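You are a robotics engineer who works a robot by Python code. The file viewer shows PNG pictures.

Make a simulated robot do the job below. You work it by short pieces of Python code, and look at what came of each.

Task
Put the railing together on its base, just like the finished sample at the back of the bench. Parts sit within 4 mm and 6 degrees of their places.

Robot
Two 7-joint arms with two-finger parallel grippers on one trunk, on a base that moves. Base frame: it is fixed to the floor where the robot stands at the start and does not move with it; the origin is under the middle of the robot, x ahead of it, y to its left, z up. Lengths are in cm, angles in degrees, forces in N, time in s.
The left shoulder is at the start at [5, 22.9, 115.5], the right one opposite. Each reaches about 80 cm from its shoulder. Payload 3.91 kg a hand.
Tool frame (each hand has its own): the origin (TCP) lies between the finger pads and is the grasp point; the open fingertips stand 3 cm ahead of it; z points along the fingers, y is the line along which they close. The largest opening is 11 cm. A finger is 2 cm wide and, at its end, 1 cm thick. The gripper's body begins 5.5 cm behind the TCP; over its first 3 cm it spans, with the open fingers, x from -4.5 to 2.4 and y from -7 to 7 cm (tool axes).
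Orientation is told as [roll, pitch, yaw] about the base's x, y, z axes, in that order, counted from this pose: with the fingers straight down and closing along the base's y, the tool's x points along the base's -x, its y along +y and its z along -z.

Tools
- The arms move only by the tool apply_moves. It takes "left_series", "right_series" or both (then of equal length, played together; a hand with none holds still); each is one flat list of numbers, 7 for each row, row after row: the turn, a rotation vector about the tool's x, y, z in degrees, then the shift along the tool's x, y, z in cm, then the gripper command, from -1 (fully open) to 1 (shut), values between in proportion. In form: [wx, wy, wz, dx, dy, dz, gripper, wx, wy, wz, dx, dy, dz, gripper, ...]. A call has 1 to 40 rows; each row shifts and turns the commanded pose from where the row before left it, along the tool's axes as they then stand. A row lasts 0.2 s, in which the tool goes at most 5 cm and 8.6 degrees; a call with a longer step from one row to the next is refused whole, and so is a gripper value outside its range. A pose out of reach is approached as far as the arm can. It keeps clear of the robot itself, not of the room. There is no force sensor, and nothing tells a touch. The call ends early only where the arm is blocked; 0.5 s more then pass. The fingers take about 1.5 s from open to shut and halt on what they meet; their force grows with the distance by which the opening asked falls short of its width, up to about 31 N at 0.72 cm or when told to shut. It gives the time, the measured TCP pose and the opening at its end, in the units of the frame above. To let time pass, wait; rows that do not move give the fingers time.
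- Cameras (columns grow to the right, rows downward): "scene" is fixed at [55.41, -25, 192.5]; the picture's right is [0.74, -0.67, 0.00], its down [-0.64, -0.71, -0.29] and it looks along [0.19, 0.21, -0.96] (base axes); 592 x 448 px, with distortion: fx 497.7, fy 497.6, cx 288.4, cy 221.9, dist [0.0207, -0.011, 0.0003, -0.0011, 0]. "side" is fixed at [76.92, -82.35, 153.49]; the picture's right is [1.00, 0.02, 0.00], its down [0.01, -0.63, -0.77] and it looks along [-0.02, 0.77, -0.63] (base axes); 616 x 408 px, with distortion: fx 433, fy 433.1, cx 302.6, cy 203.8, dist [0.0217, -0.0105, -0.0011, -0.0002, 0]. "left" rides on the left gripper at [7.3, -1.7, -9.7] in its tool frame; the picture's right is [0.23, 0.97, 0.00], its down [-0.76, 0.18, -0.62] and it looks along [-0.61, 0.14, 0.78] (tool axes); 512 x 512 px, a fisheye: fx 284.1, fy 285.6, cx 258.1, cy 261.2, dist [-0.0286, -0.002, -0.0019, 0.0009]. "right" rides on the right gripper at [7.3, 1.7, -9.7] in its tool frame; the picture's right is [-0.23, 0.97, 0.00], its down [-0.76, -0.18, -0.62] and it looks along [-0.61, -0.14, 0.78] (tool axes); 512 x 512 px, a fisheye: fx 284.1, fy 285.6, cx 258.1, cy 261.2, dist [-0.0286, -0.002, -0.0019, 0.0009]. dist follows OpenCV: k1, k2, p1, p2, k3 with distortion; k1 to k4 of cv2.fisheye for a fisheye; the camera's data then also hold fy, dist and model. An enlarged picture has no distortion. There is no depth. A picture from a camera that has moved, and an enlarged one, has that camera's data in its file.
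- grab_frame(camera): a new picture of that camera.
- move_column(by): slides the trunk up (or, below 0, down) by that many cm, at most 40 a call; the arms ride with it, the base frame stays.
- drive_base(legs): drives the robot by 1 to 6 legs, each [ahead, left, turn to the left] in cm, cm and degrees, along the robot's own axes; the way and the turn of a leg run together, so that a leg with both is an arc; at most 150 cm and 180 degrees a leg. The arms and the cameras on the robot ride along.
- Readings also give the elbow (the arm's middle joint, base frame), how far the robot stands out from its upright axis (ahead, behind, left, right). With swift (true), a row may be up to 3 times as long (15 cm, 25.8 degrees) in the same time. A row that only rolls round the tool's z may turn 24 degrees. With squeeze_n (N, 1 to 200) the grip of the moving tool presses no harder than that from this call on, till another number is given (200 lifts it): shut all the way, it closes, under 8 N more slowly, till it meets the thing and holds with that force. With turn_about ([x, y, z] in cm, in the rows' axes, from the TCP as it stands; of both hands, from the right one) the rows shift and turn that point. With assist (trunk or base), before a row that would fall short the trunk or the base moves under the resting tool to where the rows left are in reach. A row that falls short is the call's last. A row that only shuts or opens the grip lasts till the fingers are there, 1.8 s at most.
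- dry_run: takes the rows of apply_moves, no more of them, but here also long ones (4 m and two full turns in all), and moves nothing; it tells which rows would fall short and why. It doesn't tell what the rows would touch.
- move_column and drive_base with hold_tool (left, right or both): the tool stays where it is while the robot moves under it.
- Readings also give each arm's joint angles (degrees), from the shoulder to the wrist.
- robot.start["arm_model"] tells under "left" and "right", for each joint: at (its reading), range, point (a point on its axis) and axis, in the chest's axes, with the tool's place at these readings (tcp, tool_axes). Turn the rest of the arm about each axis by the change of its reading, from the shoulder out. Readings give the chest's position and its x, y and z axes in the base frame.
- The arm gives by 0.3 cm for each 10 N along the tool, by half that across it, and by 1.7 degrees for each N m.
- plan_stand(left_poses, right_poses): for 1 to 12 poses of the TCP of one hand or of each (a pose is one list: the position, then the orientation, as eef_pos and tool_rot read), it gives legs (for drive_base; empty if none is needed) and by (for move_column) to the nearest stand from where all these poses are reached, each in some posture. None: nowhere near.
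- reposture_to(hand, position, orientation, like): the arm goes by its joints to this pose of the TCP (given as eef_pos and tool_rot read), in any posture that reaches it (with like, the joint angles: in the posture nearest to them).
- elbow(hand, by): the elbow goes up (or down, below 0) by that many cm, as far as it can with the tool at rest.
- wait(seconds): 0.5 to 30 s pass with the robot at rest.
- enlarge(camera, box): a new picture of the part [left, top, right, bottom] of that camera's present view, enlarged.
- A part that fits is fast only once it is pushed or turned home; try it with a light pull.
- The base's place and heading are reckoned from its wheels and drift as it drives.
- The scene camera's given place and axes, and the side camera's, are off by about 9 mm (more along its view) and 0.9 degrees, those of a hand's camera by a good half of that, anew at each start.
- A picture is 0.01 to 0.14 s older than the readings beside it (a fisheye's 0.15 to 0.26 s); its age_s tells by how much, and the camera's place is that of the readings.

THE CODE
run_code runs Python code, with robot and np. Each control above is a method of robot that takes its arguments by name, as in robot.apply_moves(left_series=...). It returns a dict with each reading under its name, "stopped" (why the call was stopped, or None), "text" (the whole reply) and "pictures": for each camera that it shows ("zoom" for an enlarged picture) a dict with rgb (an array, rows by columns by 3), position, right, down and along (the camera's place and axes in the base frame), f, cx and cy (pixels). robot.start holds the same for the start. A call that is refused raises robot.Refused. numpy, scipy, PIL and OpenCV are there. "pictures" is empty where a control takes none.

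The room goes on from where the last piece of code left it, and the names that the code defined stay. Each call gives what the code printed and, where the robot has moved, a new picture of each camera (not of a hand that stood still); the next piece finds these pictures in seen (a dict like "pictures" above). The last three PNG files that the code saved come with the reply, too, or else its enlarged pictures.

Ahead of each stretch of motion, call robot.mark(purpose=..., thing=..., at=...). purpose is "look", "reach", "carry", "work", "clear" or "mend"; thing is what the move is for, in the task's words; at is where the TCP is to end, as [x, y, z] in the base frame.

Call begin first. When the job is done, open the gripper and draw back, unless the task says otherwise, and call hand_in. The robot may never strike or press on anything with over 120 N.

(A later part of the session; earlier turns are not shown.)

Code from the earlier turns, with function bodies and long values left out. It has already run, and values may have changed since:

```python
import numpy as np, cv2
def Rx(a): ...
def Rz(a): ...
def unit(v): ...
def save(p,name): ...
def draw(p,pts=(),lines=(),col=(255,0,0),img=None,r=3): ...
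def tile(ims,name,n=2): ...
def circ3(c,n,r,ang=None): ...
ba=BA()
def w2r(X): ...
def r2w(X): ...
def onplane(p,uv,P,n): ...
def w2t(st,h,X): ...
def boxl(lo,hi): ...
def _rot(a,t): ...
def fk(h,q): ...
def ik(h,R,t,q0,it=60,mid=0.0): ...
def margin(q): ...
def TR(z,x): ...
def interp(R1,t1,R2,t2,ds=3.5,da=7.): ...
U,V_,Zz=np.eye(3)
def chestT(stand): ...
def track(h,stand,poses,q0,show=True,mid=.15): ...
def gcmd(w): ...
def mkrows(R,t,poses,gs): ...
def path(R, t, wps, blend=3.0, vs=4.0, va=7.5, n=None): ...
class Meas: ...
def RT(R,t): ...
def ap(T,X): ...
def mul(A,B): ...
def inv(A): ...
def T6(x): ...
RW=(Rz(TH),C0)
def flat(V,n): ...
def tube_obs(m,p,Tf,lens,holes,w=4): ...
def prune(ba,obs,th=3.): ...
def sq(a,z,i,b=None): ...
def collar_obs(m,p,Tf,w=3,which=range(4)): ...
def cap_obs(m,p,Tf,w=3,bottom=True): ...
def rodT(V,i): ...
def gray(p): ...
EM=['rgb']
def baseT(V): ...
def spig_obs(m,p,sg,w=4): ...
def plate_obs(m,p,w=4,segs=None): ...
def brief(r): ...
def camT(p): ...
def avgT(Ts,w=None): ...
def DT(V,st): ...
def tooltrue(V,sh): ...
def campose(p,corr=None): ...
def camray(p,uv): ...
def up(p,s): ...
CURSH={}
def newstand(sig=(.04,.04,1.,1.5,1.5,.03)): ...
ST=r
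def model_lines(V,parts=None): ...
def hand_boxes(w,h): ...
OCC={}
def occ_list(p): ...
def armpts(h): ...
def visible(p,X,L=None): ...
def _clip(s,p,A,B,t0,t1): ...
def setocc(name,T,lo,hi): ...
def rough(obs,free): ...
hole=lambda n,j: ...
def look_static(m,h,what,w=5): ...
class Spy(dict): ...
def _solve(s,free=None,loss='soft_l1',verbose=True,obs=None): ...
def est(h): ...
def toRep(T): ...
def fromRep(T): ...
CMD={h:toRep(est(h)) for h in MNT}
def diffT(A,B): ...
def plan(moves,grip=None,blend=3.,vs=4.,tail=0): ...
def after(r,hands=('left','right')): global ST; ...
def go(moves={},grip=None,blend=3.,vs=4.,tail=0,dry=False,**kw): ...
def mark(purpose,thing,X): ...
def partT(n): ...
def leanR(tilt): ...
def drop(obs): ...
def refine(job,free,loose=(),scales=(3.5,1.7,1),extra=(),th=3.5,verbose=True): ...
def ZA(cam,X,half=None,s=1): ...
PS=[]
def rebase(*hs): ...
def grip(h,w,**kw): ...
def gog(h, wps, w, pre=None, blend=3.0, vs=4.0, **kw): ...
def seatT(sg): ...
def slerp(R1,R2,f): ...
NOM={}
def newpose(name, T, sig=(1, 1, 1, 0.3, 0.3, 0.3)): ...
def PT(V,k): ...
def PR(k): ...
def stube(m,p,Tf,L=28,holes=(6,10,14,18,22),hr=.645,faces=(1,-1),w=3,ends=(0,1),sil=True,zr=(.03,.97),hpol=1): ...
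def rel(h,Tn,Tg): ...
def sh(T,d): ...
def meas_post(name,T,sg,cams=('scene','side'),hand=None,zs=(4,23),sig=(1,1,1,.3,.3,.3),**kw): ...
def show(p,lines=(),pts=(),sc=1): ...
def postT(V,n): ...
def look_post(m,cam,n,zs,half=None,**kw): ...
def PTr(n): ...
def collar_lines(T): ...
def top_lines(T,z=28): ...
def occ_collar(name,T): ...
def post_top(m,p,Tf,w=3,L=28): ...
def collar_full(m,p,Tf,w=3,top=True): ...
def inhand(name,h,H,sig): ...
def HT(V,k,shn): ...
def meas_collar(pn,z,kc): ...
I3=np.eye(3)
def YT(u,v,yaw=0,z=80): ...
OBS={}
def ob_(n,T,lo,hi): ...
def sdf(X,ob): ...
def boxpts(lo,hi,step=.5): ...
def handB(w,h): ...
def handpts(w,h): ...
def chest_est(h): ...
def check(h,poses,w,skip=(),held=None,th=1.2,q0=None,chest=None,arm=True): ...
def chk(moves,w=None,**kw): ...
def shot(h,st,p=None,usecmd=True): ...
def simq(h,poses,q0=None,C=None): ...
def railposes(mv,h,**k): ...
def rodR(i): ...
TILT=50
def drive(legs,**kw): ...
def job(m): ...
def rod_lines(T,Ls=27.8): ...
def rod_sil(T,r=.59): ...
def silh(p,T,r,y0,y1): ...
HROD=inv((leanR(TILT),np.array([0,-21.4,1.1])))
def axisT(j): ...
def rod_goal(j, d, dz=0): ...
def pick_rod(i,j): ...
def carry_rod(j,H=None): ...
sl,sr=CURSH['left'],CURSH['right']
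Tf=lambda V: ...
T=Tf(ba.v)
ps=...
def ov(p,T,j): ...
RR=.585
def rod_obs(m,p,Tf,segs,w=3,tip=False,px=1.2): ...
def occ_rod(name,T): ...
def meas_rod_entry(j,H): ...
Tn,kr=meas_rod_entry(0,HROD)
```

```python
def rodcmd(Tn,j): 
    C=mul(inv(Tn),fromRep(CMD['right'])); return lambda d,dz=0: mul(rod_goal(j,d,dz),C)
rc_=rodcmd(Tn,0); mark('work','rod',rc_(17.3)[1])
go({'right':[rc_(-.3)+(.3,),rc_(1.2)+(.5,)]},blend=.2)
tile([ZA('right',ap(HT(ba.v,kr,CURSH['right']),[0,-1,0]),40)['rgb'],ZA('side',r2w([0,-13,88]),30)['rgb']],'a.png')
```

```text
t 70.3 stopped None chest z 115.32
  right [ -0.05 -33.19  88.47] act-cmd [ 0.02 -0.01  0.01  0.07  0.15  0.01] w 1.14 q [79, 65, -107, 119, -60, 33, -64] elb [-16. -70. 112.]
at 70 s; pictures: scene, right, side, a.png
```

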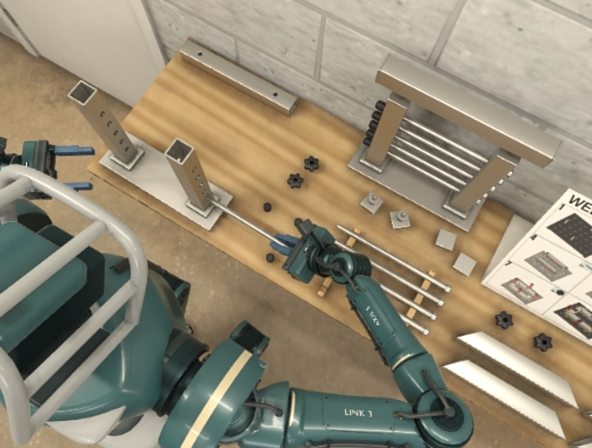

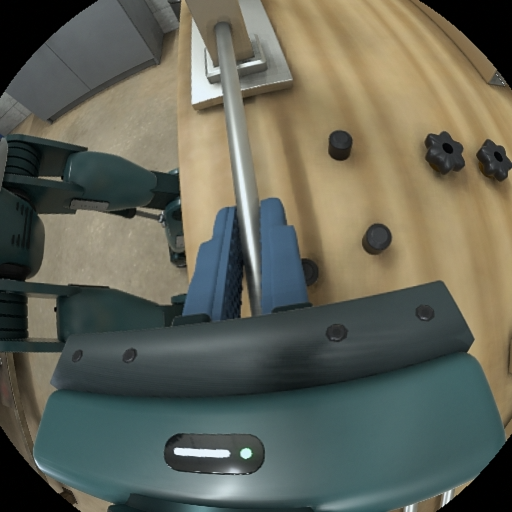

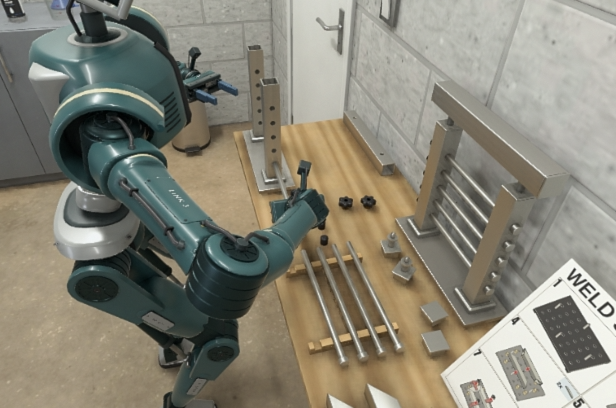

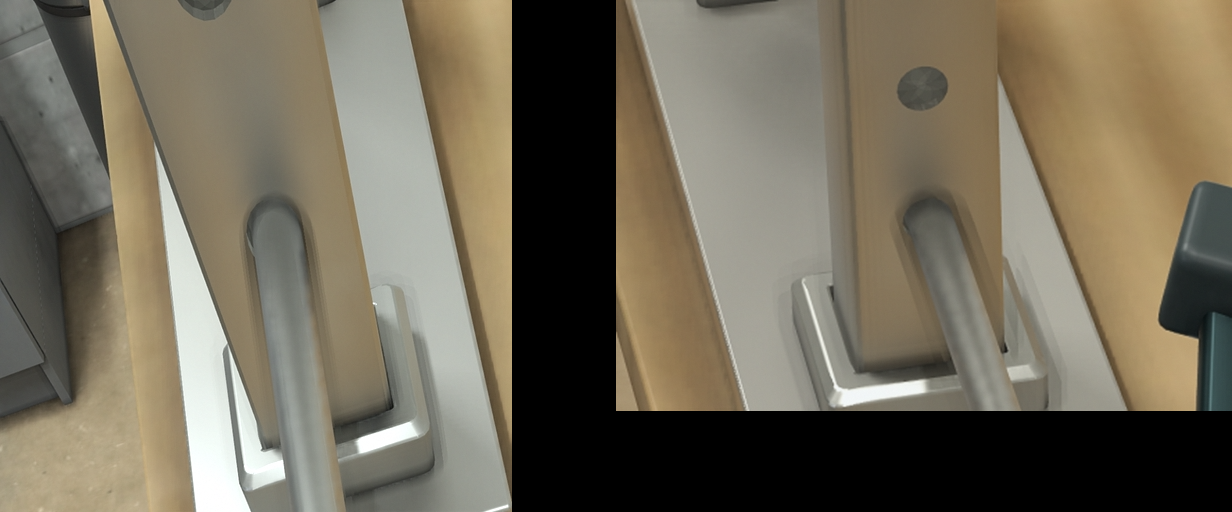

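```python
go({'right':[rc_(3.2)+(1.2,),rc_(4.4)+(.7,),rc_(17.3)+(2.5,)]},blend=.2)
def meas_rod_mid(j,T0,d,save_=True):
    shot('left',ST,usecmd=False); sl,sr=CURSH['left'],CURSH['right']
    k=newpose('rod',T0,(1.,.01,1.,.3,.3,.3)); Tf=lambda V:PT(V,k); T=NOM[k]
    kp=newpose('PRt',PTr('PR'),(1,.5,.5,.05,.05,.01)); L=d-4.3
    def job(m):
        PS[:]=[]; setocc('rod',Tf(ba.v),(-.62,-28,-.62),(.62,.0,.62))
        for z in (22,8): p=ZA('left',ap(postT(ba.v,'PR'),[0,0,z]),50); stube(m,p,lambda V:PT(V,kp),ends=(1,),zr=(.08,.97))
        look_post(m,'left','PL',[20],70,ends=(1,)); look_static(m,'left',['C01'],3)
        for c in ['scene','side']: p=ZA(c,ap(postT(ba.v,'PR'),[0,0,23])); stube(m,p,lambda V:PT(V,kp),ends=(1,),zr=(.5,.97))
        OCC.pop('rod'); segs=[(-.4,-L/3),(-L/3,-2*L/3),(-2*L/3,-L)]
        p=ZA('left',ap(T,[0,-L/2,0]),75); rod_obs(m,p,Tf,segs); PS.append(p)
        p=ZA('scene',ap(T,[0,-L/2,0])); rod_obs(m,p,Tf,segs,w=2); PS.append(p)
        p=ZA('side',ap(T,[0,-L/2,0])); rod_obs(m,p,Tf,segs,w=2); PS.append(p)
    m=refine(job,[k,kp,sl],scales=(2.,1)); tile([m.img(p) for p in PS],'a.png',3); drop(m.new)
    print('post shift',diffT(PTr('PR'),PR(kp)),'left',ba.v[sl]); print('rod - axis',diffT(rod_goal(j,d),PR(k)),'sd',ba.sd[k]); return PR(k)
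Tm=meas_rod_mid(0,rod_goal(0,17.3),17.3)
```

```text
t 72.8 stopped None chest z 115.45
  right [ -0.08 -17.08  88.48] act-cmd [ 0.01 -0.    0.02  0.11  0.12 -0.03] w 1.14 q [88, 33, -118, 116, -93, 16, -14] elb [ -4. -59. 114.]
cost 105.3 n 225 it 1
post shift [ 0.019 -0.007  0.008 -0.016 -0.036 -0.127] left [ 0.016 -0.011  0.024  0.009 -0.142 -0.23 ]
rod - axis [ 0.133 -0.001 -0.16  -0.362 -0.001 -0.209] sd [0.517 0.01  0.299 0.037 0.3   0.08 ]
at 73 s; pictures: scene, right, side, a.png
```

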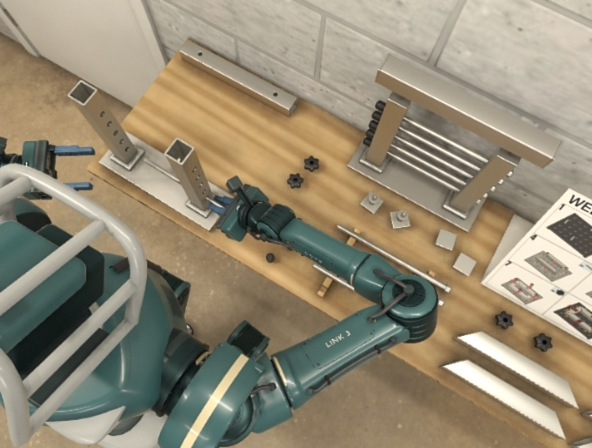

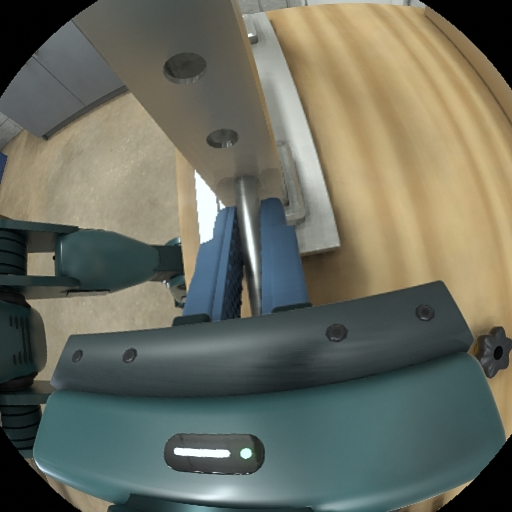

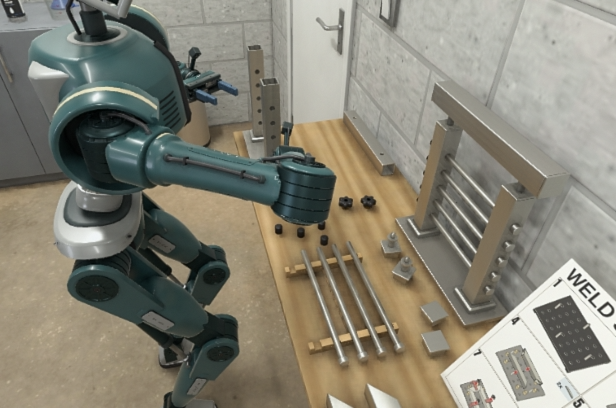

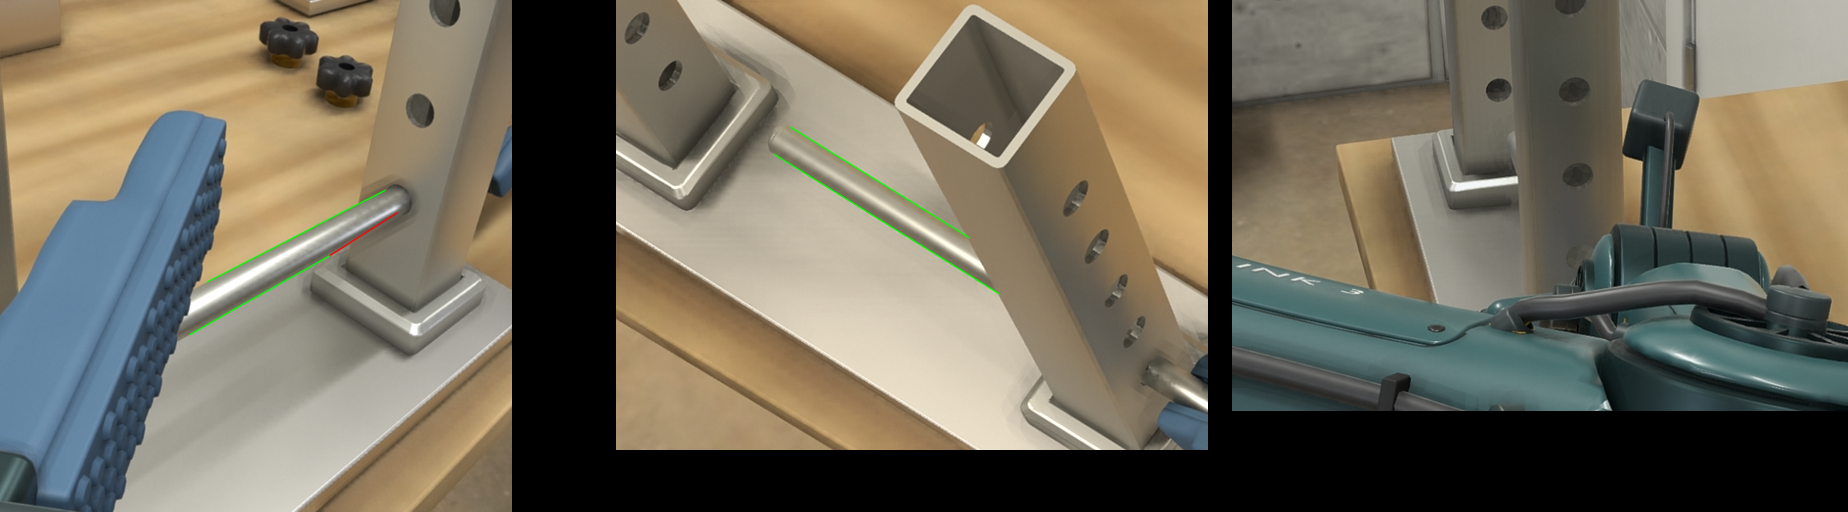

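```python
BACK=9.3
def regrip(rc_,d=17.3,dz=-.05):
    grip('right',2.7)
    gog('right',[rc_(d-BACK,dz)+(3.,)],0)
regrip(rc_)
save(ZA('right',ap(tooltrue(ba.v,CURSH['right']),[1,0,3]),50),'b.png')
Tm=meas_rod_mid(0,rod_goal(0,17.3),17.3)
```

```text
t 73.3 stopped None chest z 115.45
  right [ -0.07 -17.08  88.48] act-cmd [ 0.02 -0.    0.02  0.08  0.12 -0.  ] w 2.75 q [88, 33, -117, 116, -93, 16, -13] elb [ -4. -59. 114.]
t 75.2 stopped None chest z 115.45
  right [ -0.04 -26.39  88.41] act-cmd [ 0.03 -0.01  0.    0.11  0.13 -0.04] w 1.68 q [82, 53, -111, 120, -72, 25, -46] elb [-11. -67. 112.]
cost 71.4 n 222 it 1
dropped ['rod']
post shift [ 0.012 -0.007  0.006 -0.009 -0.018 -0.11 ] left [ 0.068  0.025  0.049 -0.01  -0.113 -0.227]
rod - axis [-0.137 -0.001  0.055  0.265  0.     0.279] sd [0.513 0.01  0.283 0.034 0.3   0.078]
at 75 s; pictures: scene, right, left, side, b.png, a.png
```

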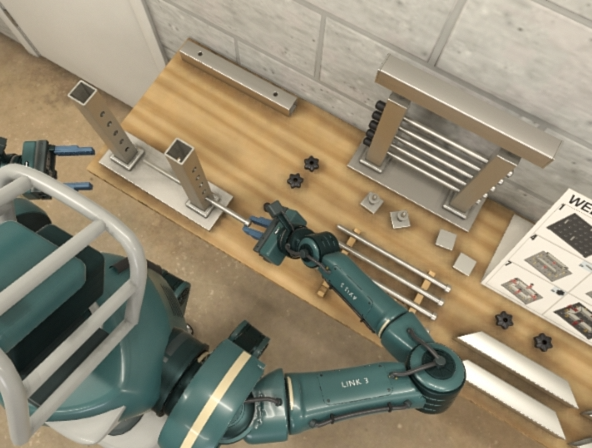

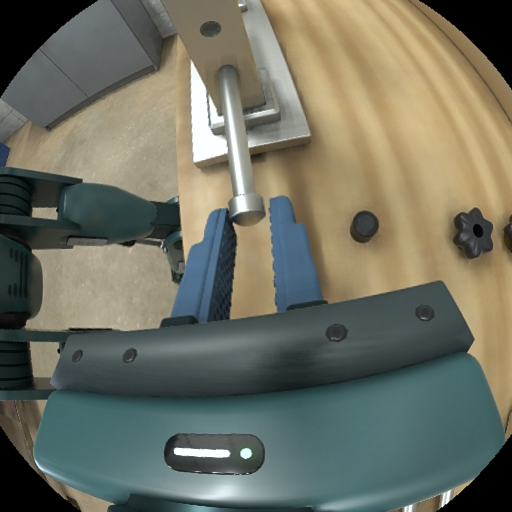

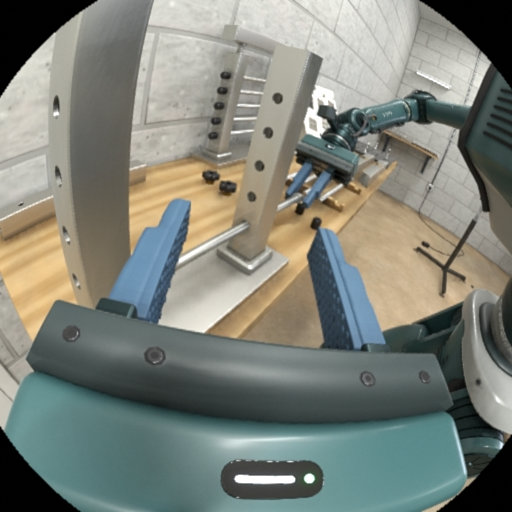

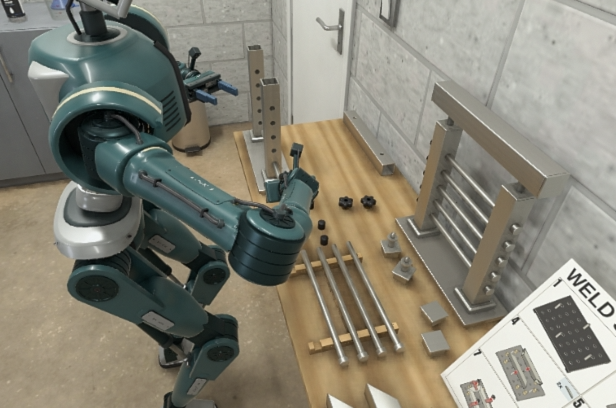

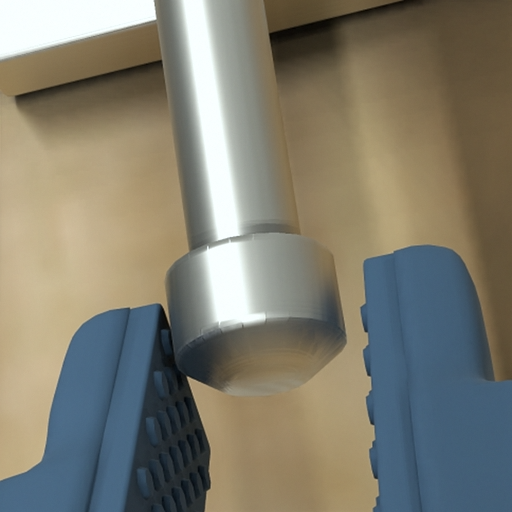

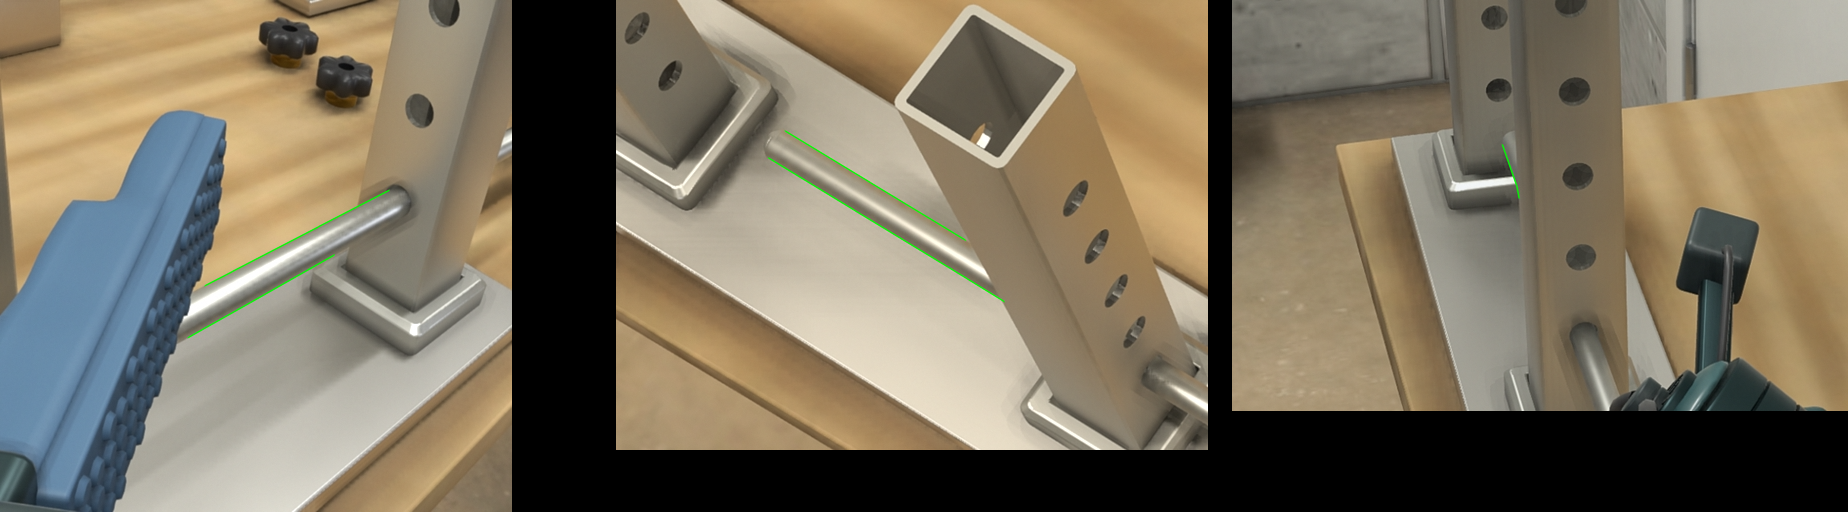

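```python
go({'right':[rc_(21.3-BACK,-.05)+(1.5,)]})
Tm=meas_rod_mid(0,rod_goal(0,21.3),21.3)
tile([ZA('right',ap(tooltrue(ba.v,CURSH['right']),[1,0,3]),50)['rgb'],ZA('scene',r2w([0,9,87.4]),25)['rgb'],ZA('side',r2w([0,9,87.4]),25)['rgb']],'b.png',3)
```

```text
t 76.4 stopped None chest z 115.36
  right [ -0.1  -22.39  88.41] act-cmd [-0.01 -0.01  0.    0.06  0.13 -0.05] w 1.68 q [87, 44, -117, 119, -79, 19, -33] elb [ -7. -63. 113.]
cost 79.3 n 209 it 0
post shift [ 0.015 -0.002  0.007 -0.003 -0.027 -0.132] left [ 0.055  0.007  0.019  0.055 -0.135 -0.206]
rod - axis [-0.164 -0.001  0.032 -0.302 -0.001  0.162] sd [0.514 0.01  0.21  0.037 0.3   0.111]
at 76 s; pictures: scene, right, side, a.png, b.png
```

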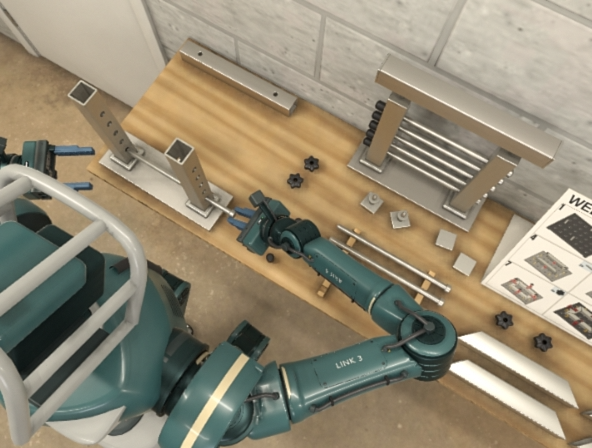

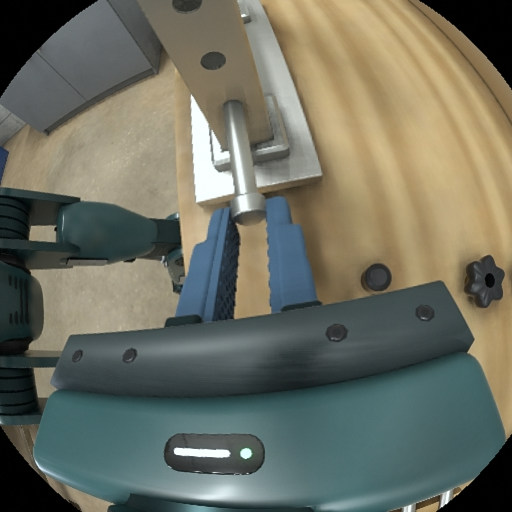

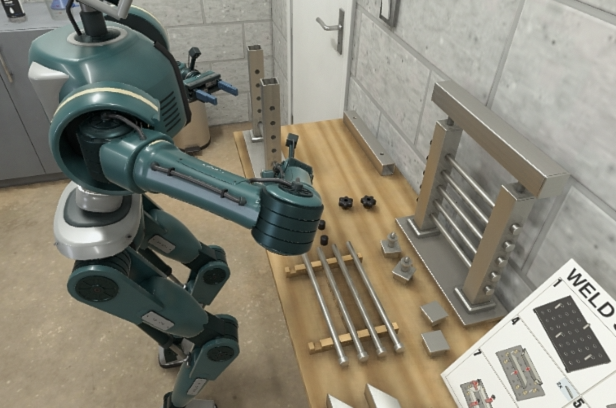

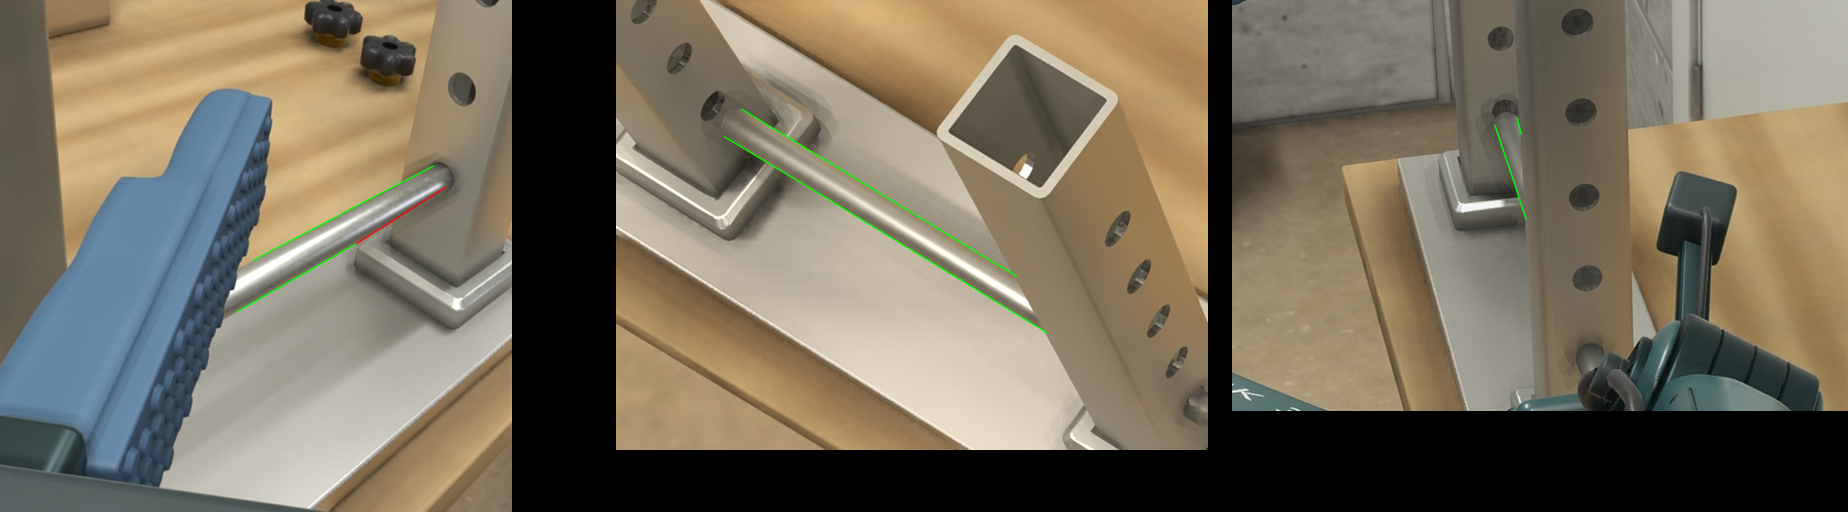

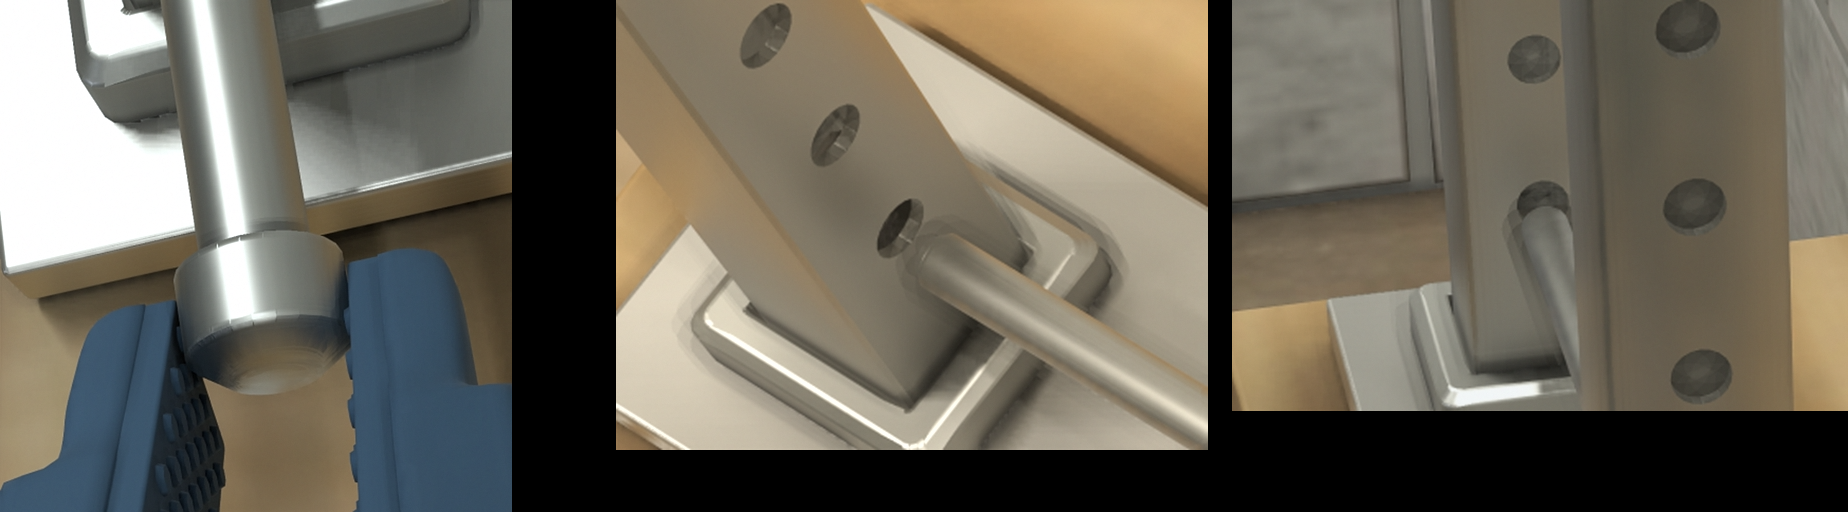

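```python
def tipview(j,d,name='a.png',T=None):
    T=mul(RW,T or rod_goal(j,d)); ims=[]
    for c in ['scene','side']:
        p=ZA(c,ap(T,[0,-.5,0]),14,1.4)
        im=draw(p,lines=[ap(postT(ba.v,'PL'),circ3([0,-2,6+4*j],V_,.645))],col=(0,255,0))
        ims.append(draw(p,lines=[l for y in (-.8,-2) for l in silh(p,T,RR,y,y-.5)]+[ap(T,circ3([0,-.2,0],V_,RR,np.arange(90,271,10)+k)) for k in (0,180)]+[ap(T,circ3([0,0,0],V_,.42))],img=im))
        ims.append(cv2.normalize(p['rgb'],None,0,255,cv2.NORM_MINMAX))
    tile(ims,name,2)
tipview(0,21.3)
```

```text
at 76 s; pictures: a.png
```

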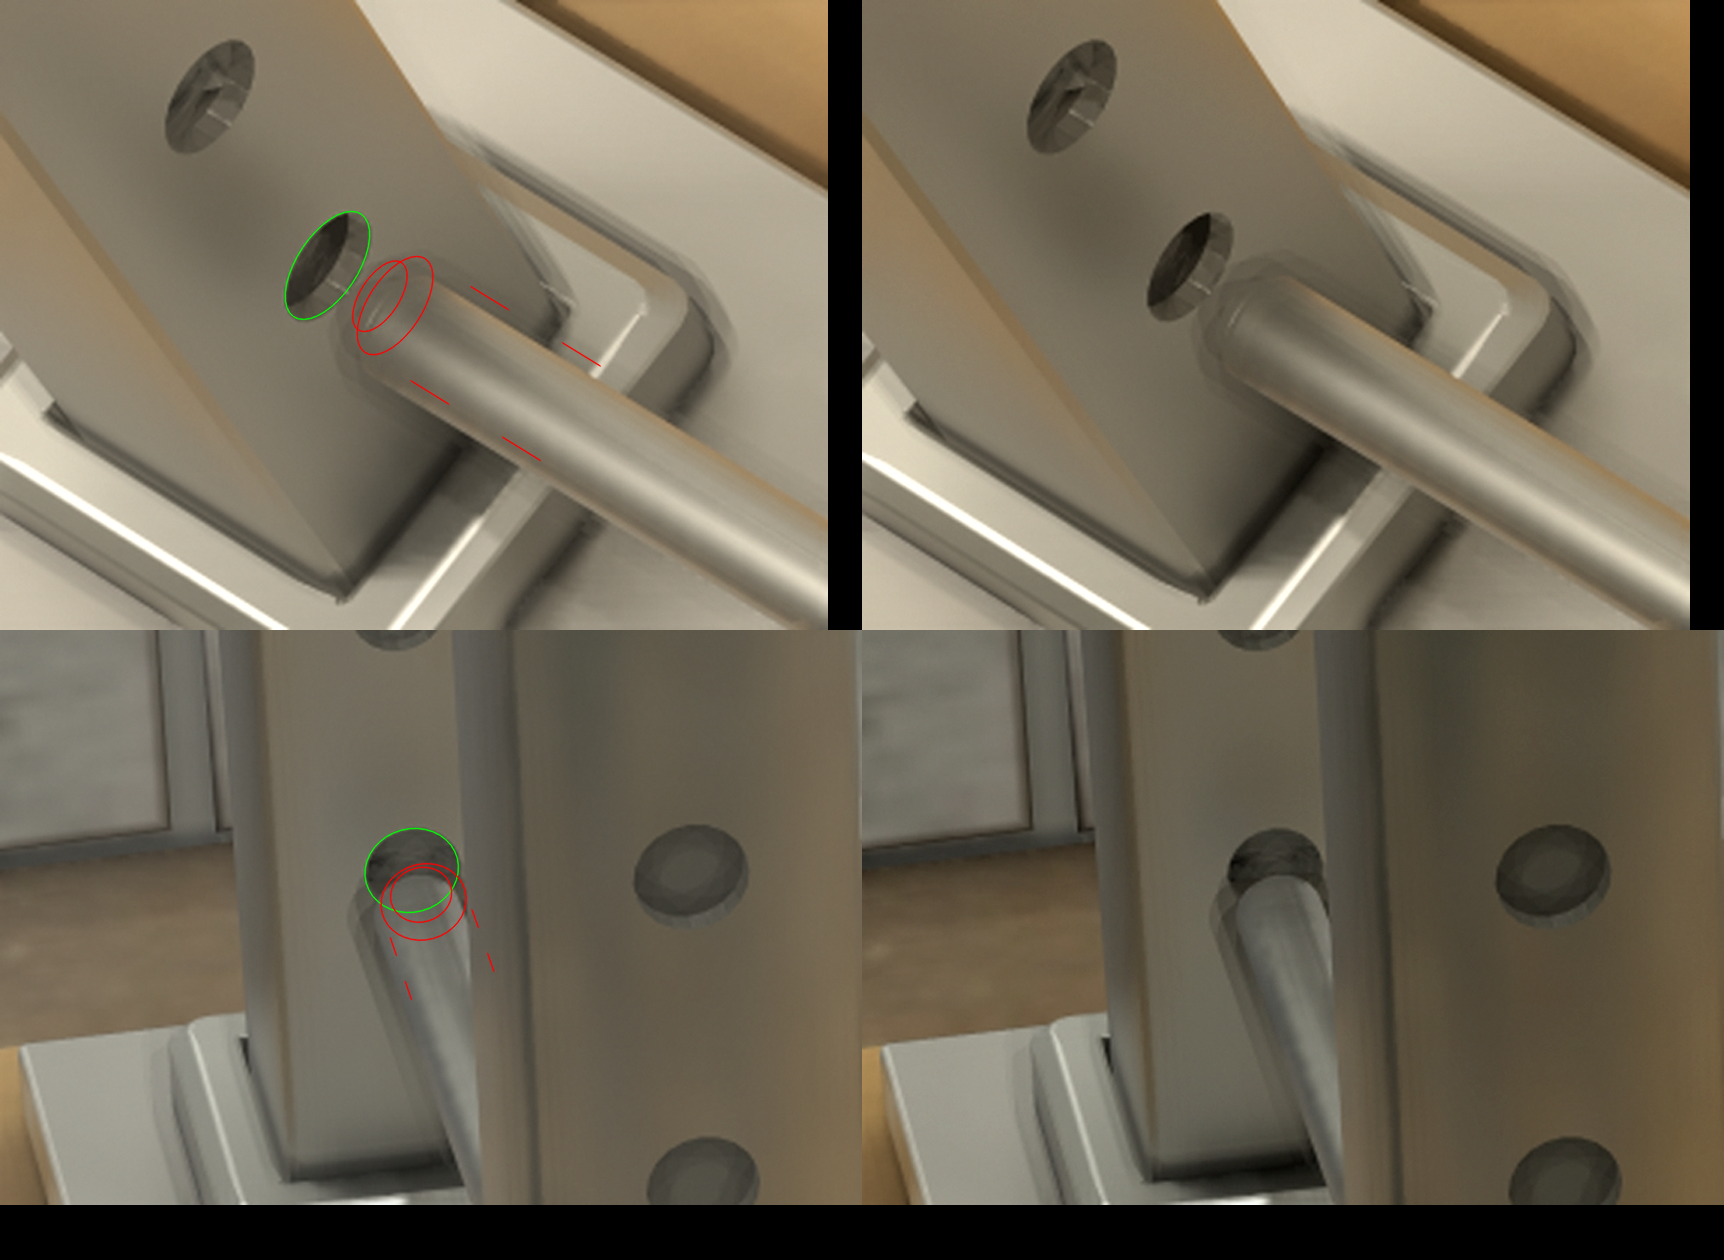

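```python
def rod_steer(j,du,dz,d0):
    # turn the hand about the right post so that the tip at the left post moves by du,dz; returns cmd(d)
    A=axisT(j); piv=ap(A,[0,1.5,0]); Rr=A[0]@Rz(-np.degrees(du/18.3))@Rx(np.degrees(dz/18.3))@A[0].T
    C=mul((Rr,piv-Rr@piv),fromRep(CMD['right'])); dirv=Rr@A[0][:,1]; dirv=unit(dirv+A[0][:,1])
    return lambda d:(C[0],C[1]+dirv*(d-d0))
c2=rod_steer(0,.11,.15,21.3)
go({'right':[c2(21.6)+(.2,),c2(22.9)+(.4,)]},blend=.1)
tipview(0,22.9)
```

```text
t 77.9 stopped None chest z 115.36
  right [ -0.16 -20.8   88.33] act-cmd [ 0.   -0.01  0.02  0.03 -0.16  0.14] w 1.68 q [88, 41, -118, 118, -84, 16, -28] elb [ -6. -62. 113.]
at 78 s; pictures: scene, right, left, side, a.png
```

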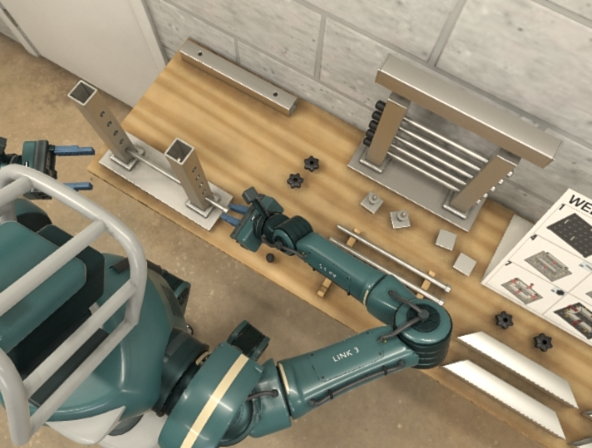

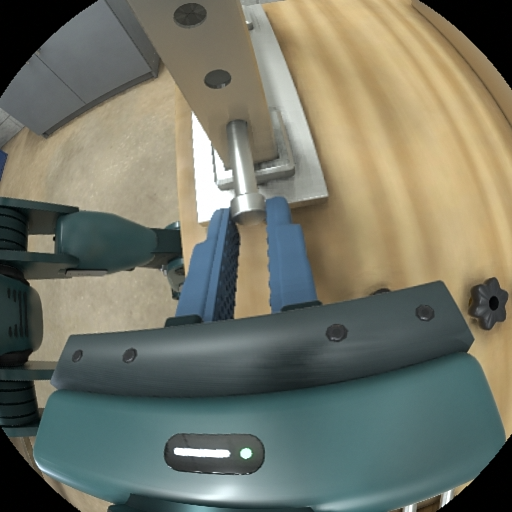

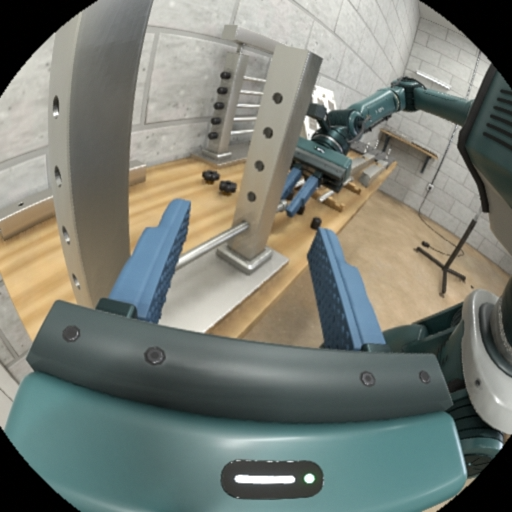

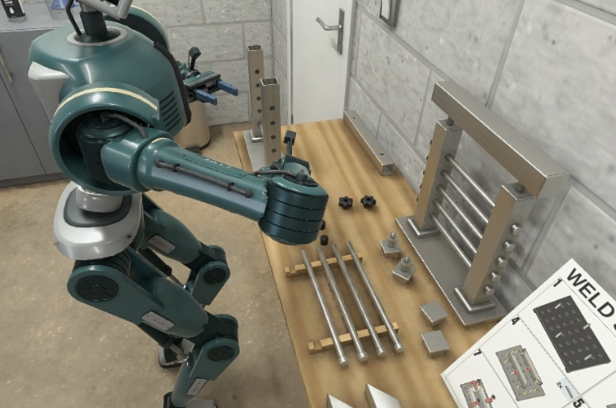

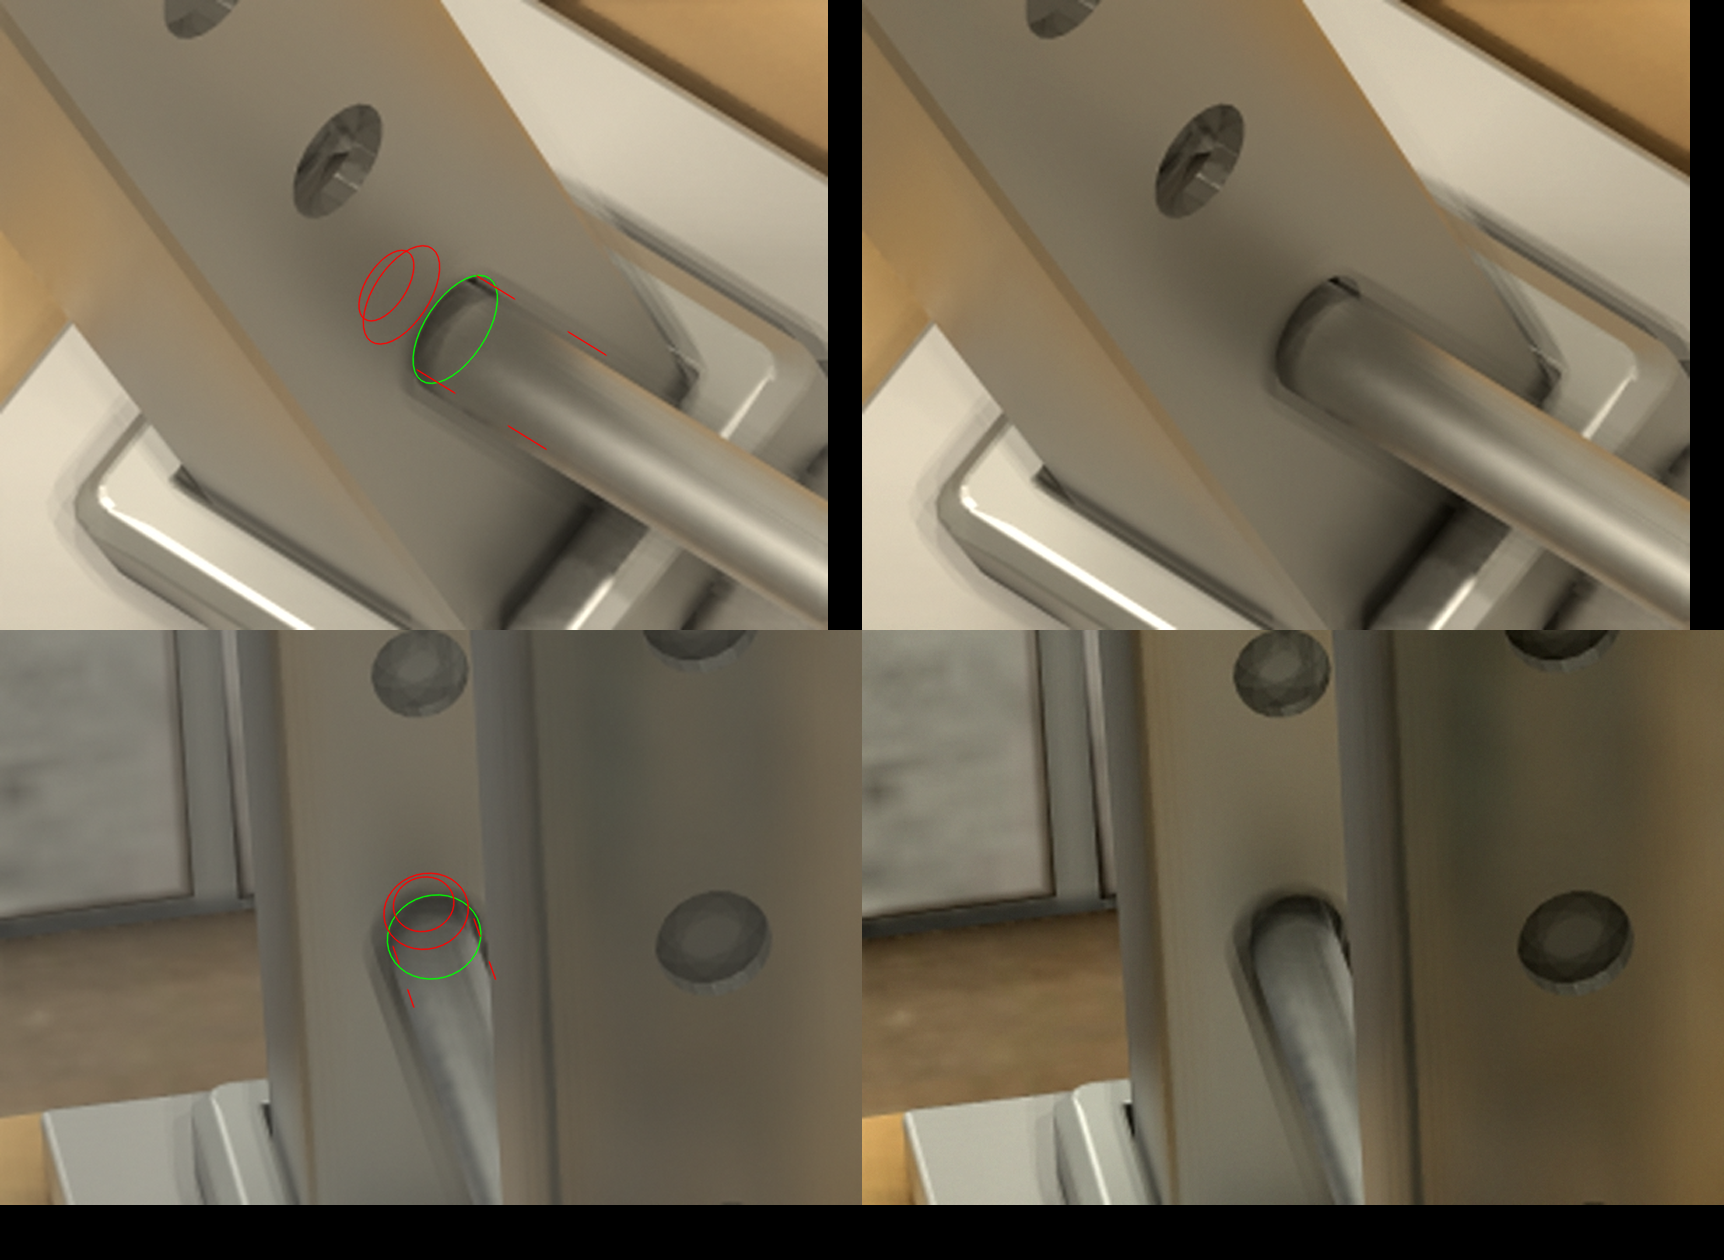

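```python
go({'right':[c2(25.2)+(1.2,),c2(26.3)+(.6,),c2(27.6)+(.8,)]},blend=.1)
def homeview(j,name='a.png'):
    shot('left',ST,usecmd=False); T=mul(RW,rod_goal(j,27.65))
    a=ZA('right',ap(T,[0,-27.6,0]),40); b=ZA('scene',ap(T,[0,-27.6,0]),16); c=ZA('left',ap(T,[0,-.5,0]),50); d=ZA('scene',ap(T,[0,-1,0]),16)
    tile([a['rgb'],b['rgb'],c['rgb'],draw(d,lines=[ap(T,circ3([0,-.2,0],V_,RR))])],name,2)
    for n in ['PL','PR']:
        k,m=meas_post(n,PTr(n),1 if n=='PL' else -1,zs=(23,),ends=(1,),zr=(.4,.97),sig=(1,1,.5,.03,.03,.02)); drop(m.new)
homeview(0)
```

```text
t 79.8 stopped None chest z 115.88
  right [ -0.16 -16.11  88.37] act-cmd [-0.   -0.02  0.05  0.08 -0.19  0.14] w 1.68 q [88, 31, -118, 115, -98, 14, -8] elb [ -3. -58. 114.]
cost 30.8 n 100 it 0
PL - seat [ 0.039  0.008  0.007 -0.026 -0.015 -0.373]
cost 79.0 n 99 it 1
PR - seat [ 0.036  0.034  0.028  0.008 -0.02  -0.062]
at 80 s; pictures: scene, right, side, a.png
```

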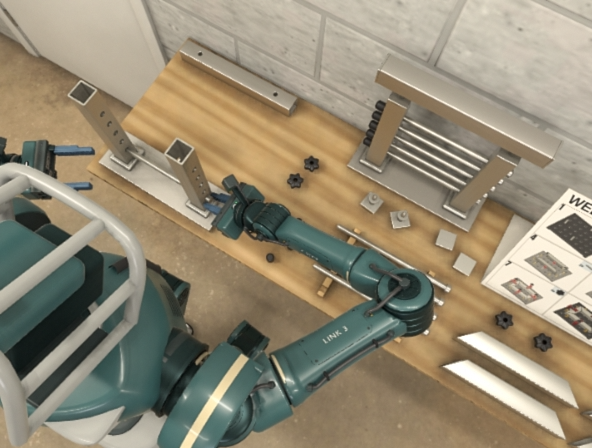

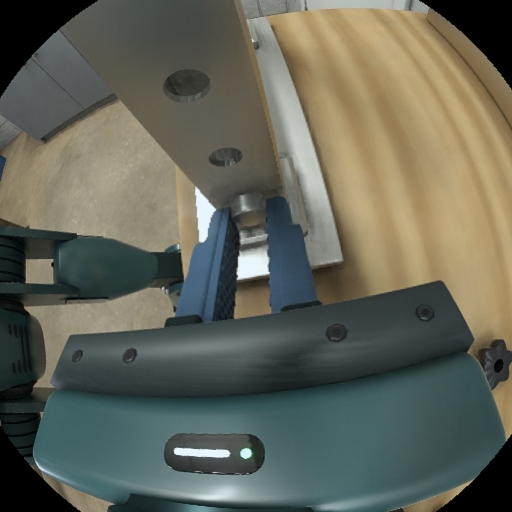

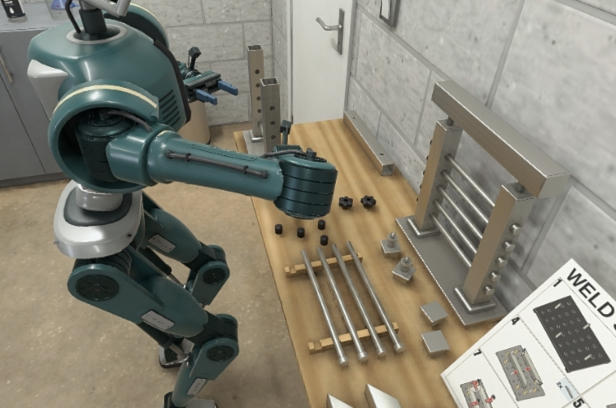

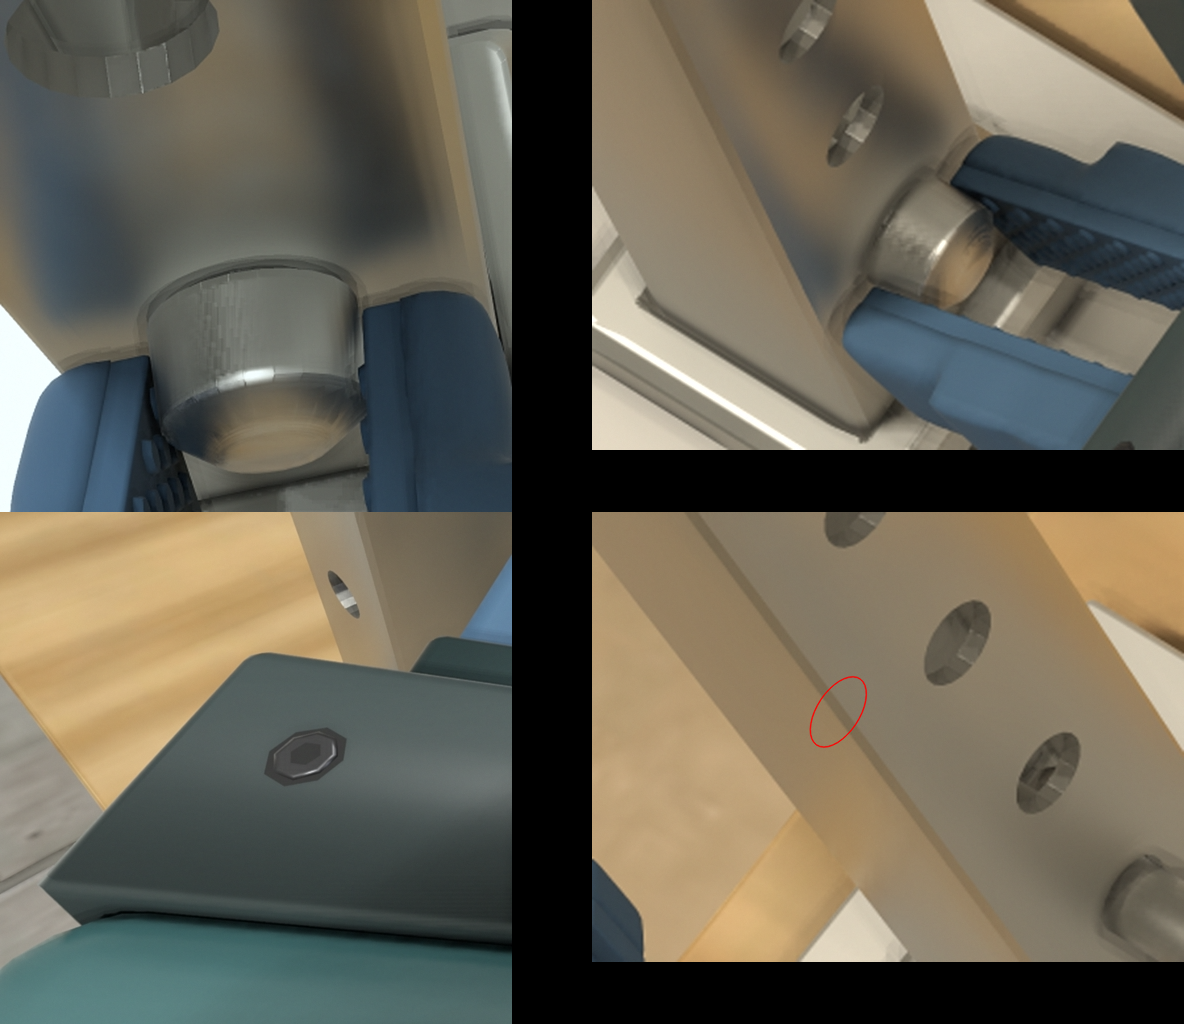

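```python
def finish_rod(j,c2,d=27.7):
    mark('clear','rod',c2(d)[1]+[0,-4,1])
    gog('right',[c2(d)+(.5,)],2.2)
    Tr=rod_goal(j,27.65); ob_('rodin%d'%j,Tr,(-.58,-27.6,-.58),(.58,0,.58)); ob_('headin%d'%j,Tr,(-.9,-28.6,-.9),(.9,-27.6,.9))
def fetch_rod(i):
    G=mul(rodR(i),inv(HROD)); e=fromRep(CMD['right']); mark('reach','rod',G[1])
    wps=[sh(e,[0,-4,.5]),sh(G,[0,4,7]),sh(G,[0,0,3])+(3.,),G+(1.5,)]
    chk({'right':wps},2.2,th=.3,blend=2)
    assert gog('right',wps,0,pre=2.15,blend=2) is not None
    OBS.pop('rod%d'%i); OBS.pop('head%d'%i)
finish_rod(0,c2); fetch_rod(1); carry_rod(1)
Tn,kr=meas_rod_entry(1,HROD)
```

```text
t 80.9 stopped None chest z 115.85
  right [ -0.16 -15.98  88.31] act-cmd [-0.01  0.01 -0.01  0.04 -0.12  0.21] w 2.21 q [88, 31, -118, 115, -98, 14, -8] elb [ -3. -57. 114.]
right N 16 close: {('bench', 'hand'): (0.21, 15)} | ik err 0.0 margin 25 q [58, 77, -90, 75, -35, 73, -118] elbow [-23. -73. 111.]
t 84.9 stopped None chest z 115.63
  right [  1.46 -61.81  82.9 ] act-cmd [-0.   -0.02 -0.    0.22 -0.05  0.15] w 1.15 q [69, 77, -104, 74, -31, 72, -121] elb [-23. -73. 112.]
right N 11 close: {} | ik err 0.0 margin 22 q [72, 71, -92, 122, -62, 43, -61] elbow [-19. -72. 112.]
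t 87.6 stopped None chest z 115.54
  right [  0.03 -34.95  92.43] act-cmd [ 0.01 -0.02 -0.04 -0.15  0.04  0.04] w 1.14 q [81, 70, -102, 121, -59, 40, -63] elb [-19. -72. 113.]
cost 48.9 n 177 it 1
dropped ['capside']
rodH_21 [-0.332 -0.    -0.07   0.001 -0.001 -0.107] +- [0.202 0.01  0.069 0.013 0.12  0.04 ]
s54l [ 0.041  0.03  -0.026  0.038 -0.124 -0.227] +- [0.078 0.071 0.052 0.026 0.029 0.025]
s53r [ 0.107  0.011 -0.007  0.17   0.129  0.153] +- [0.054 0.088 0.048 0.032 0.018 0.024]
rod - hole [ 0.108 -0.537 -0.279 -0.537  0.113  0.078]
at 88 s; pictures: scene, right, left, side, a.png
```

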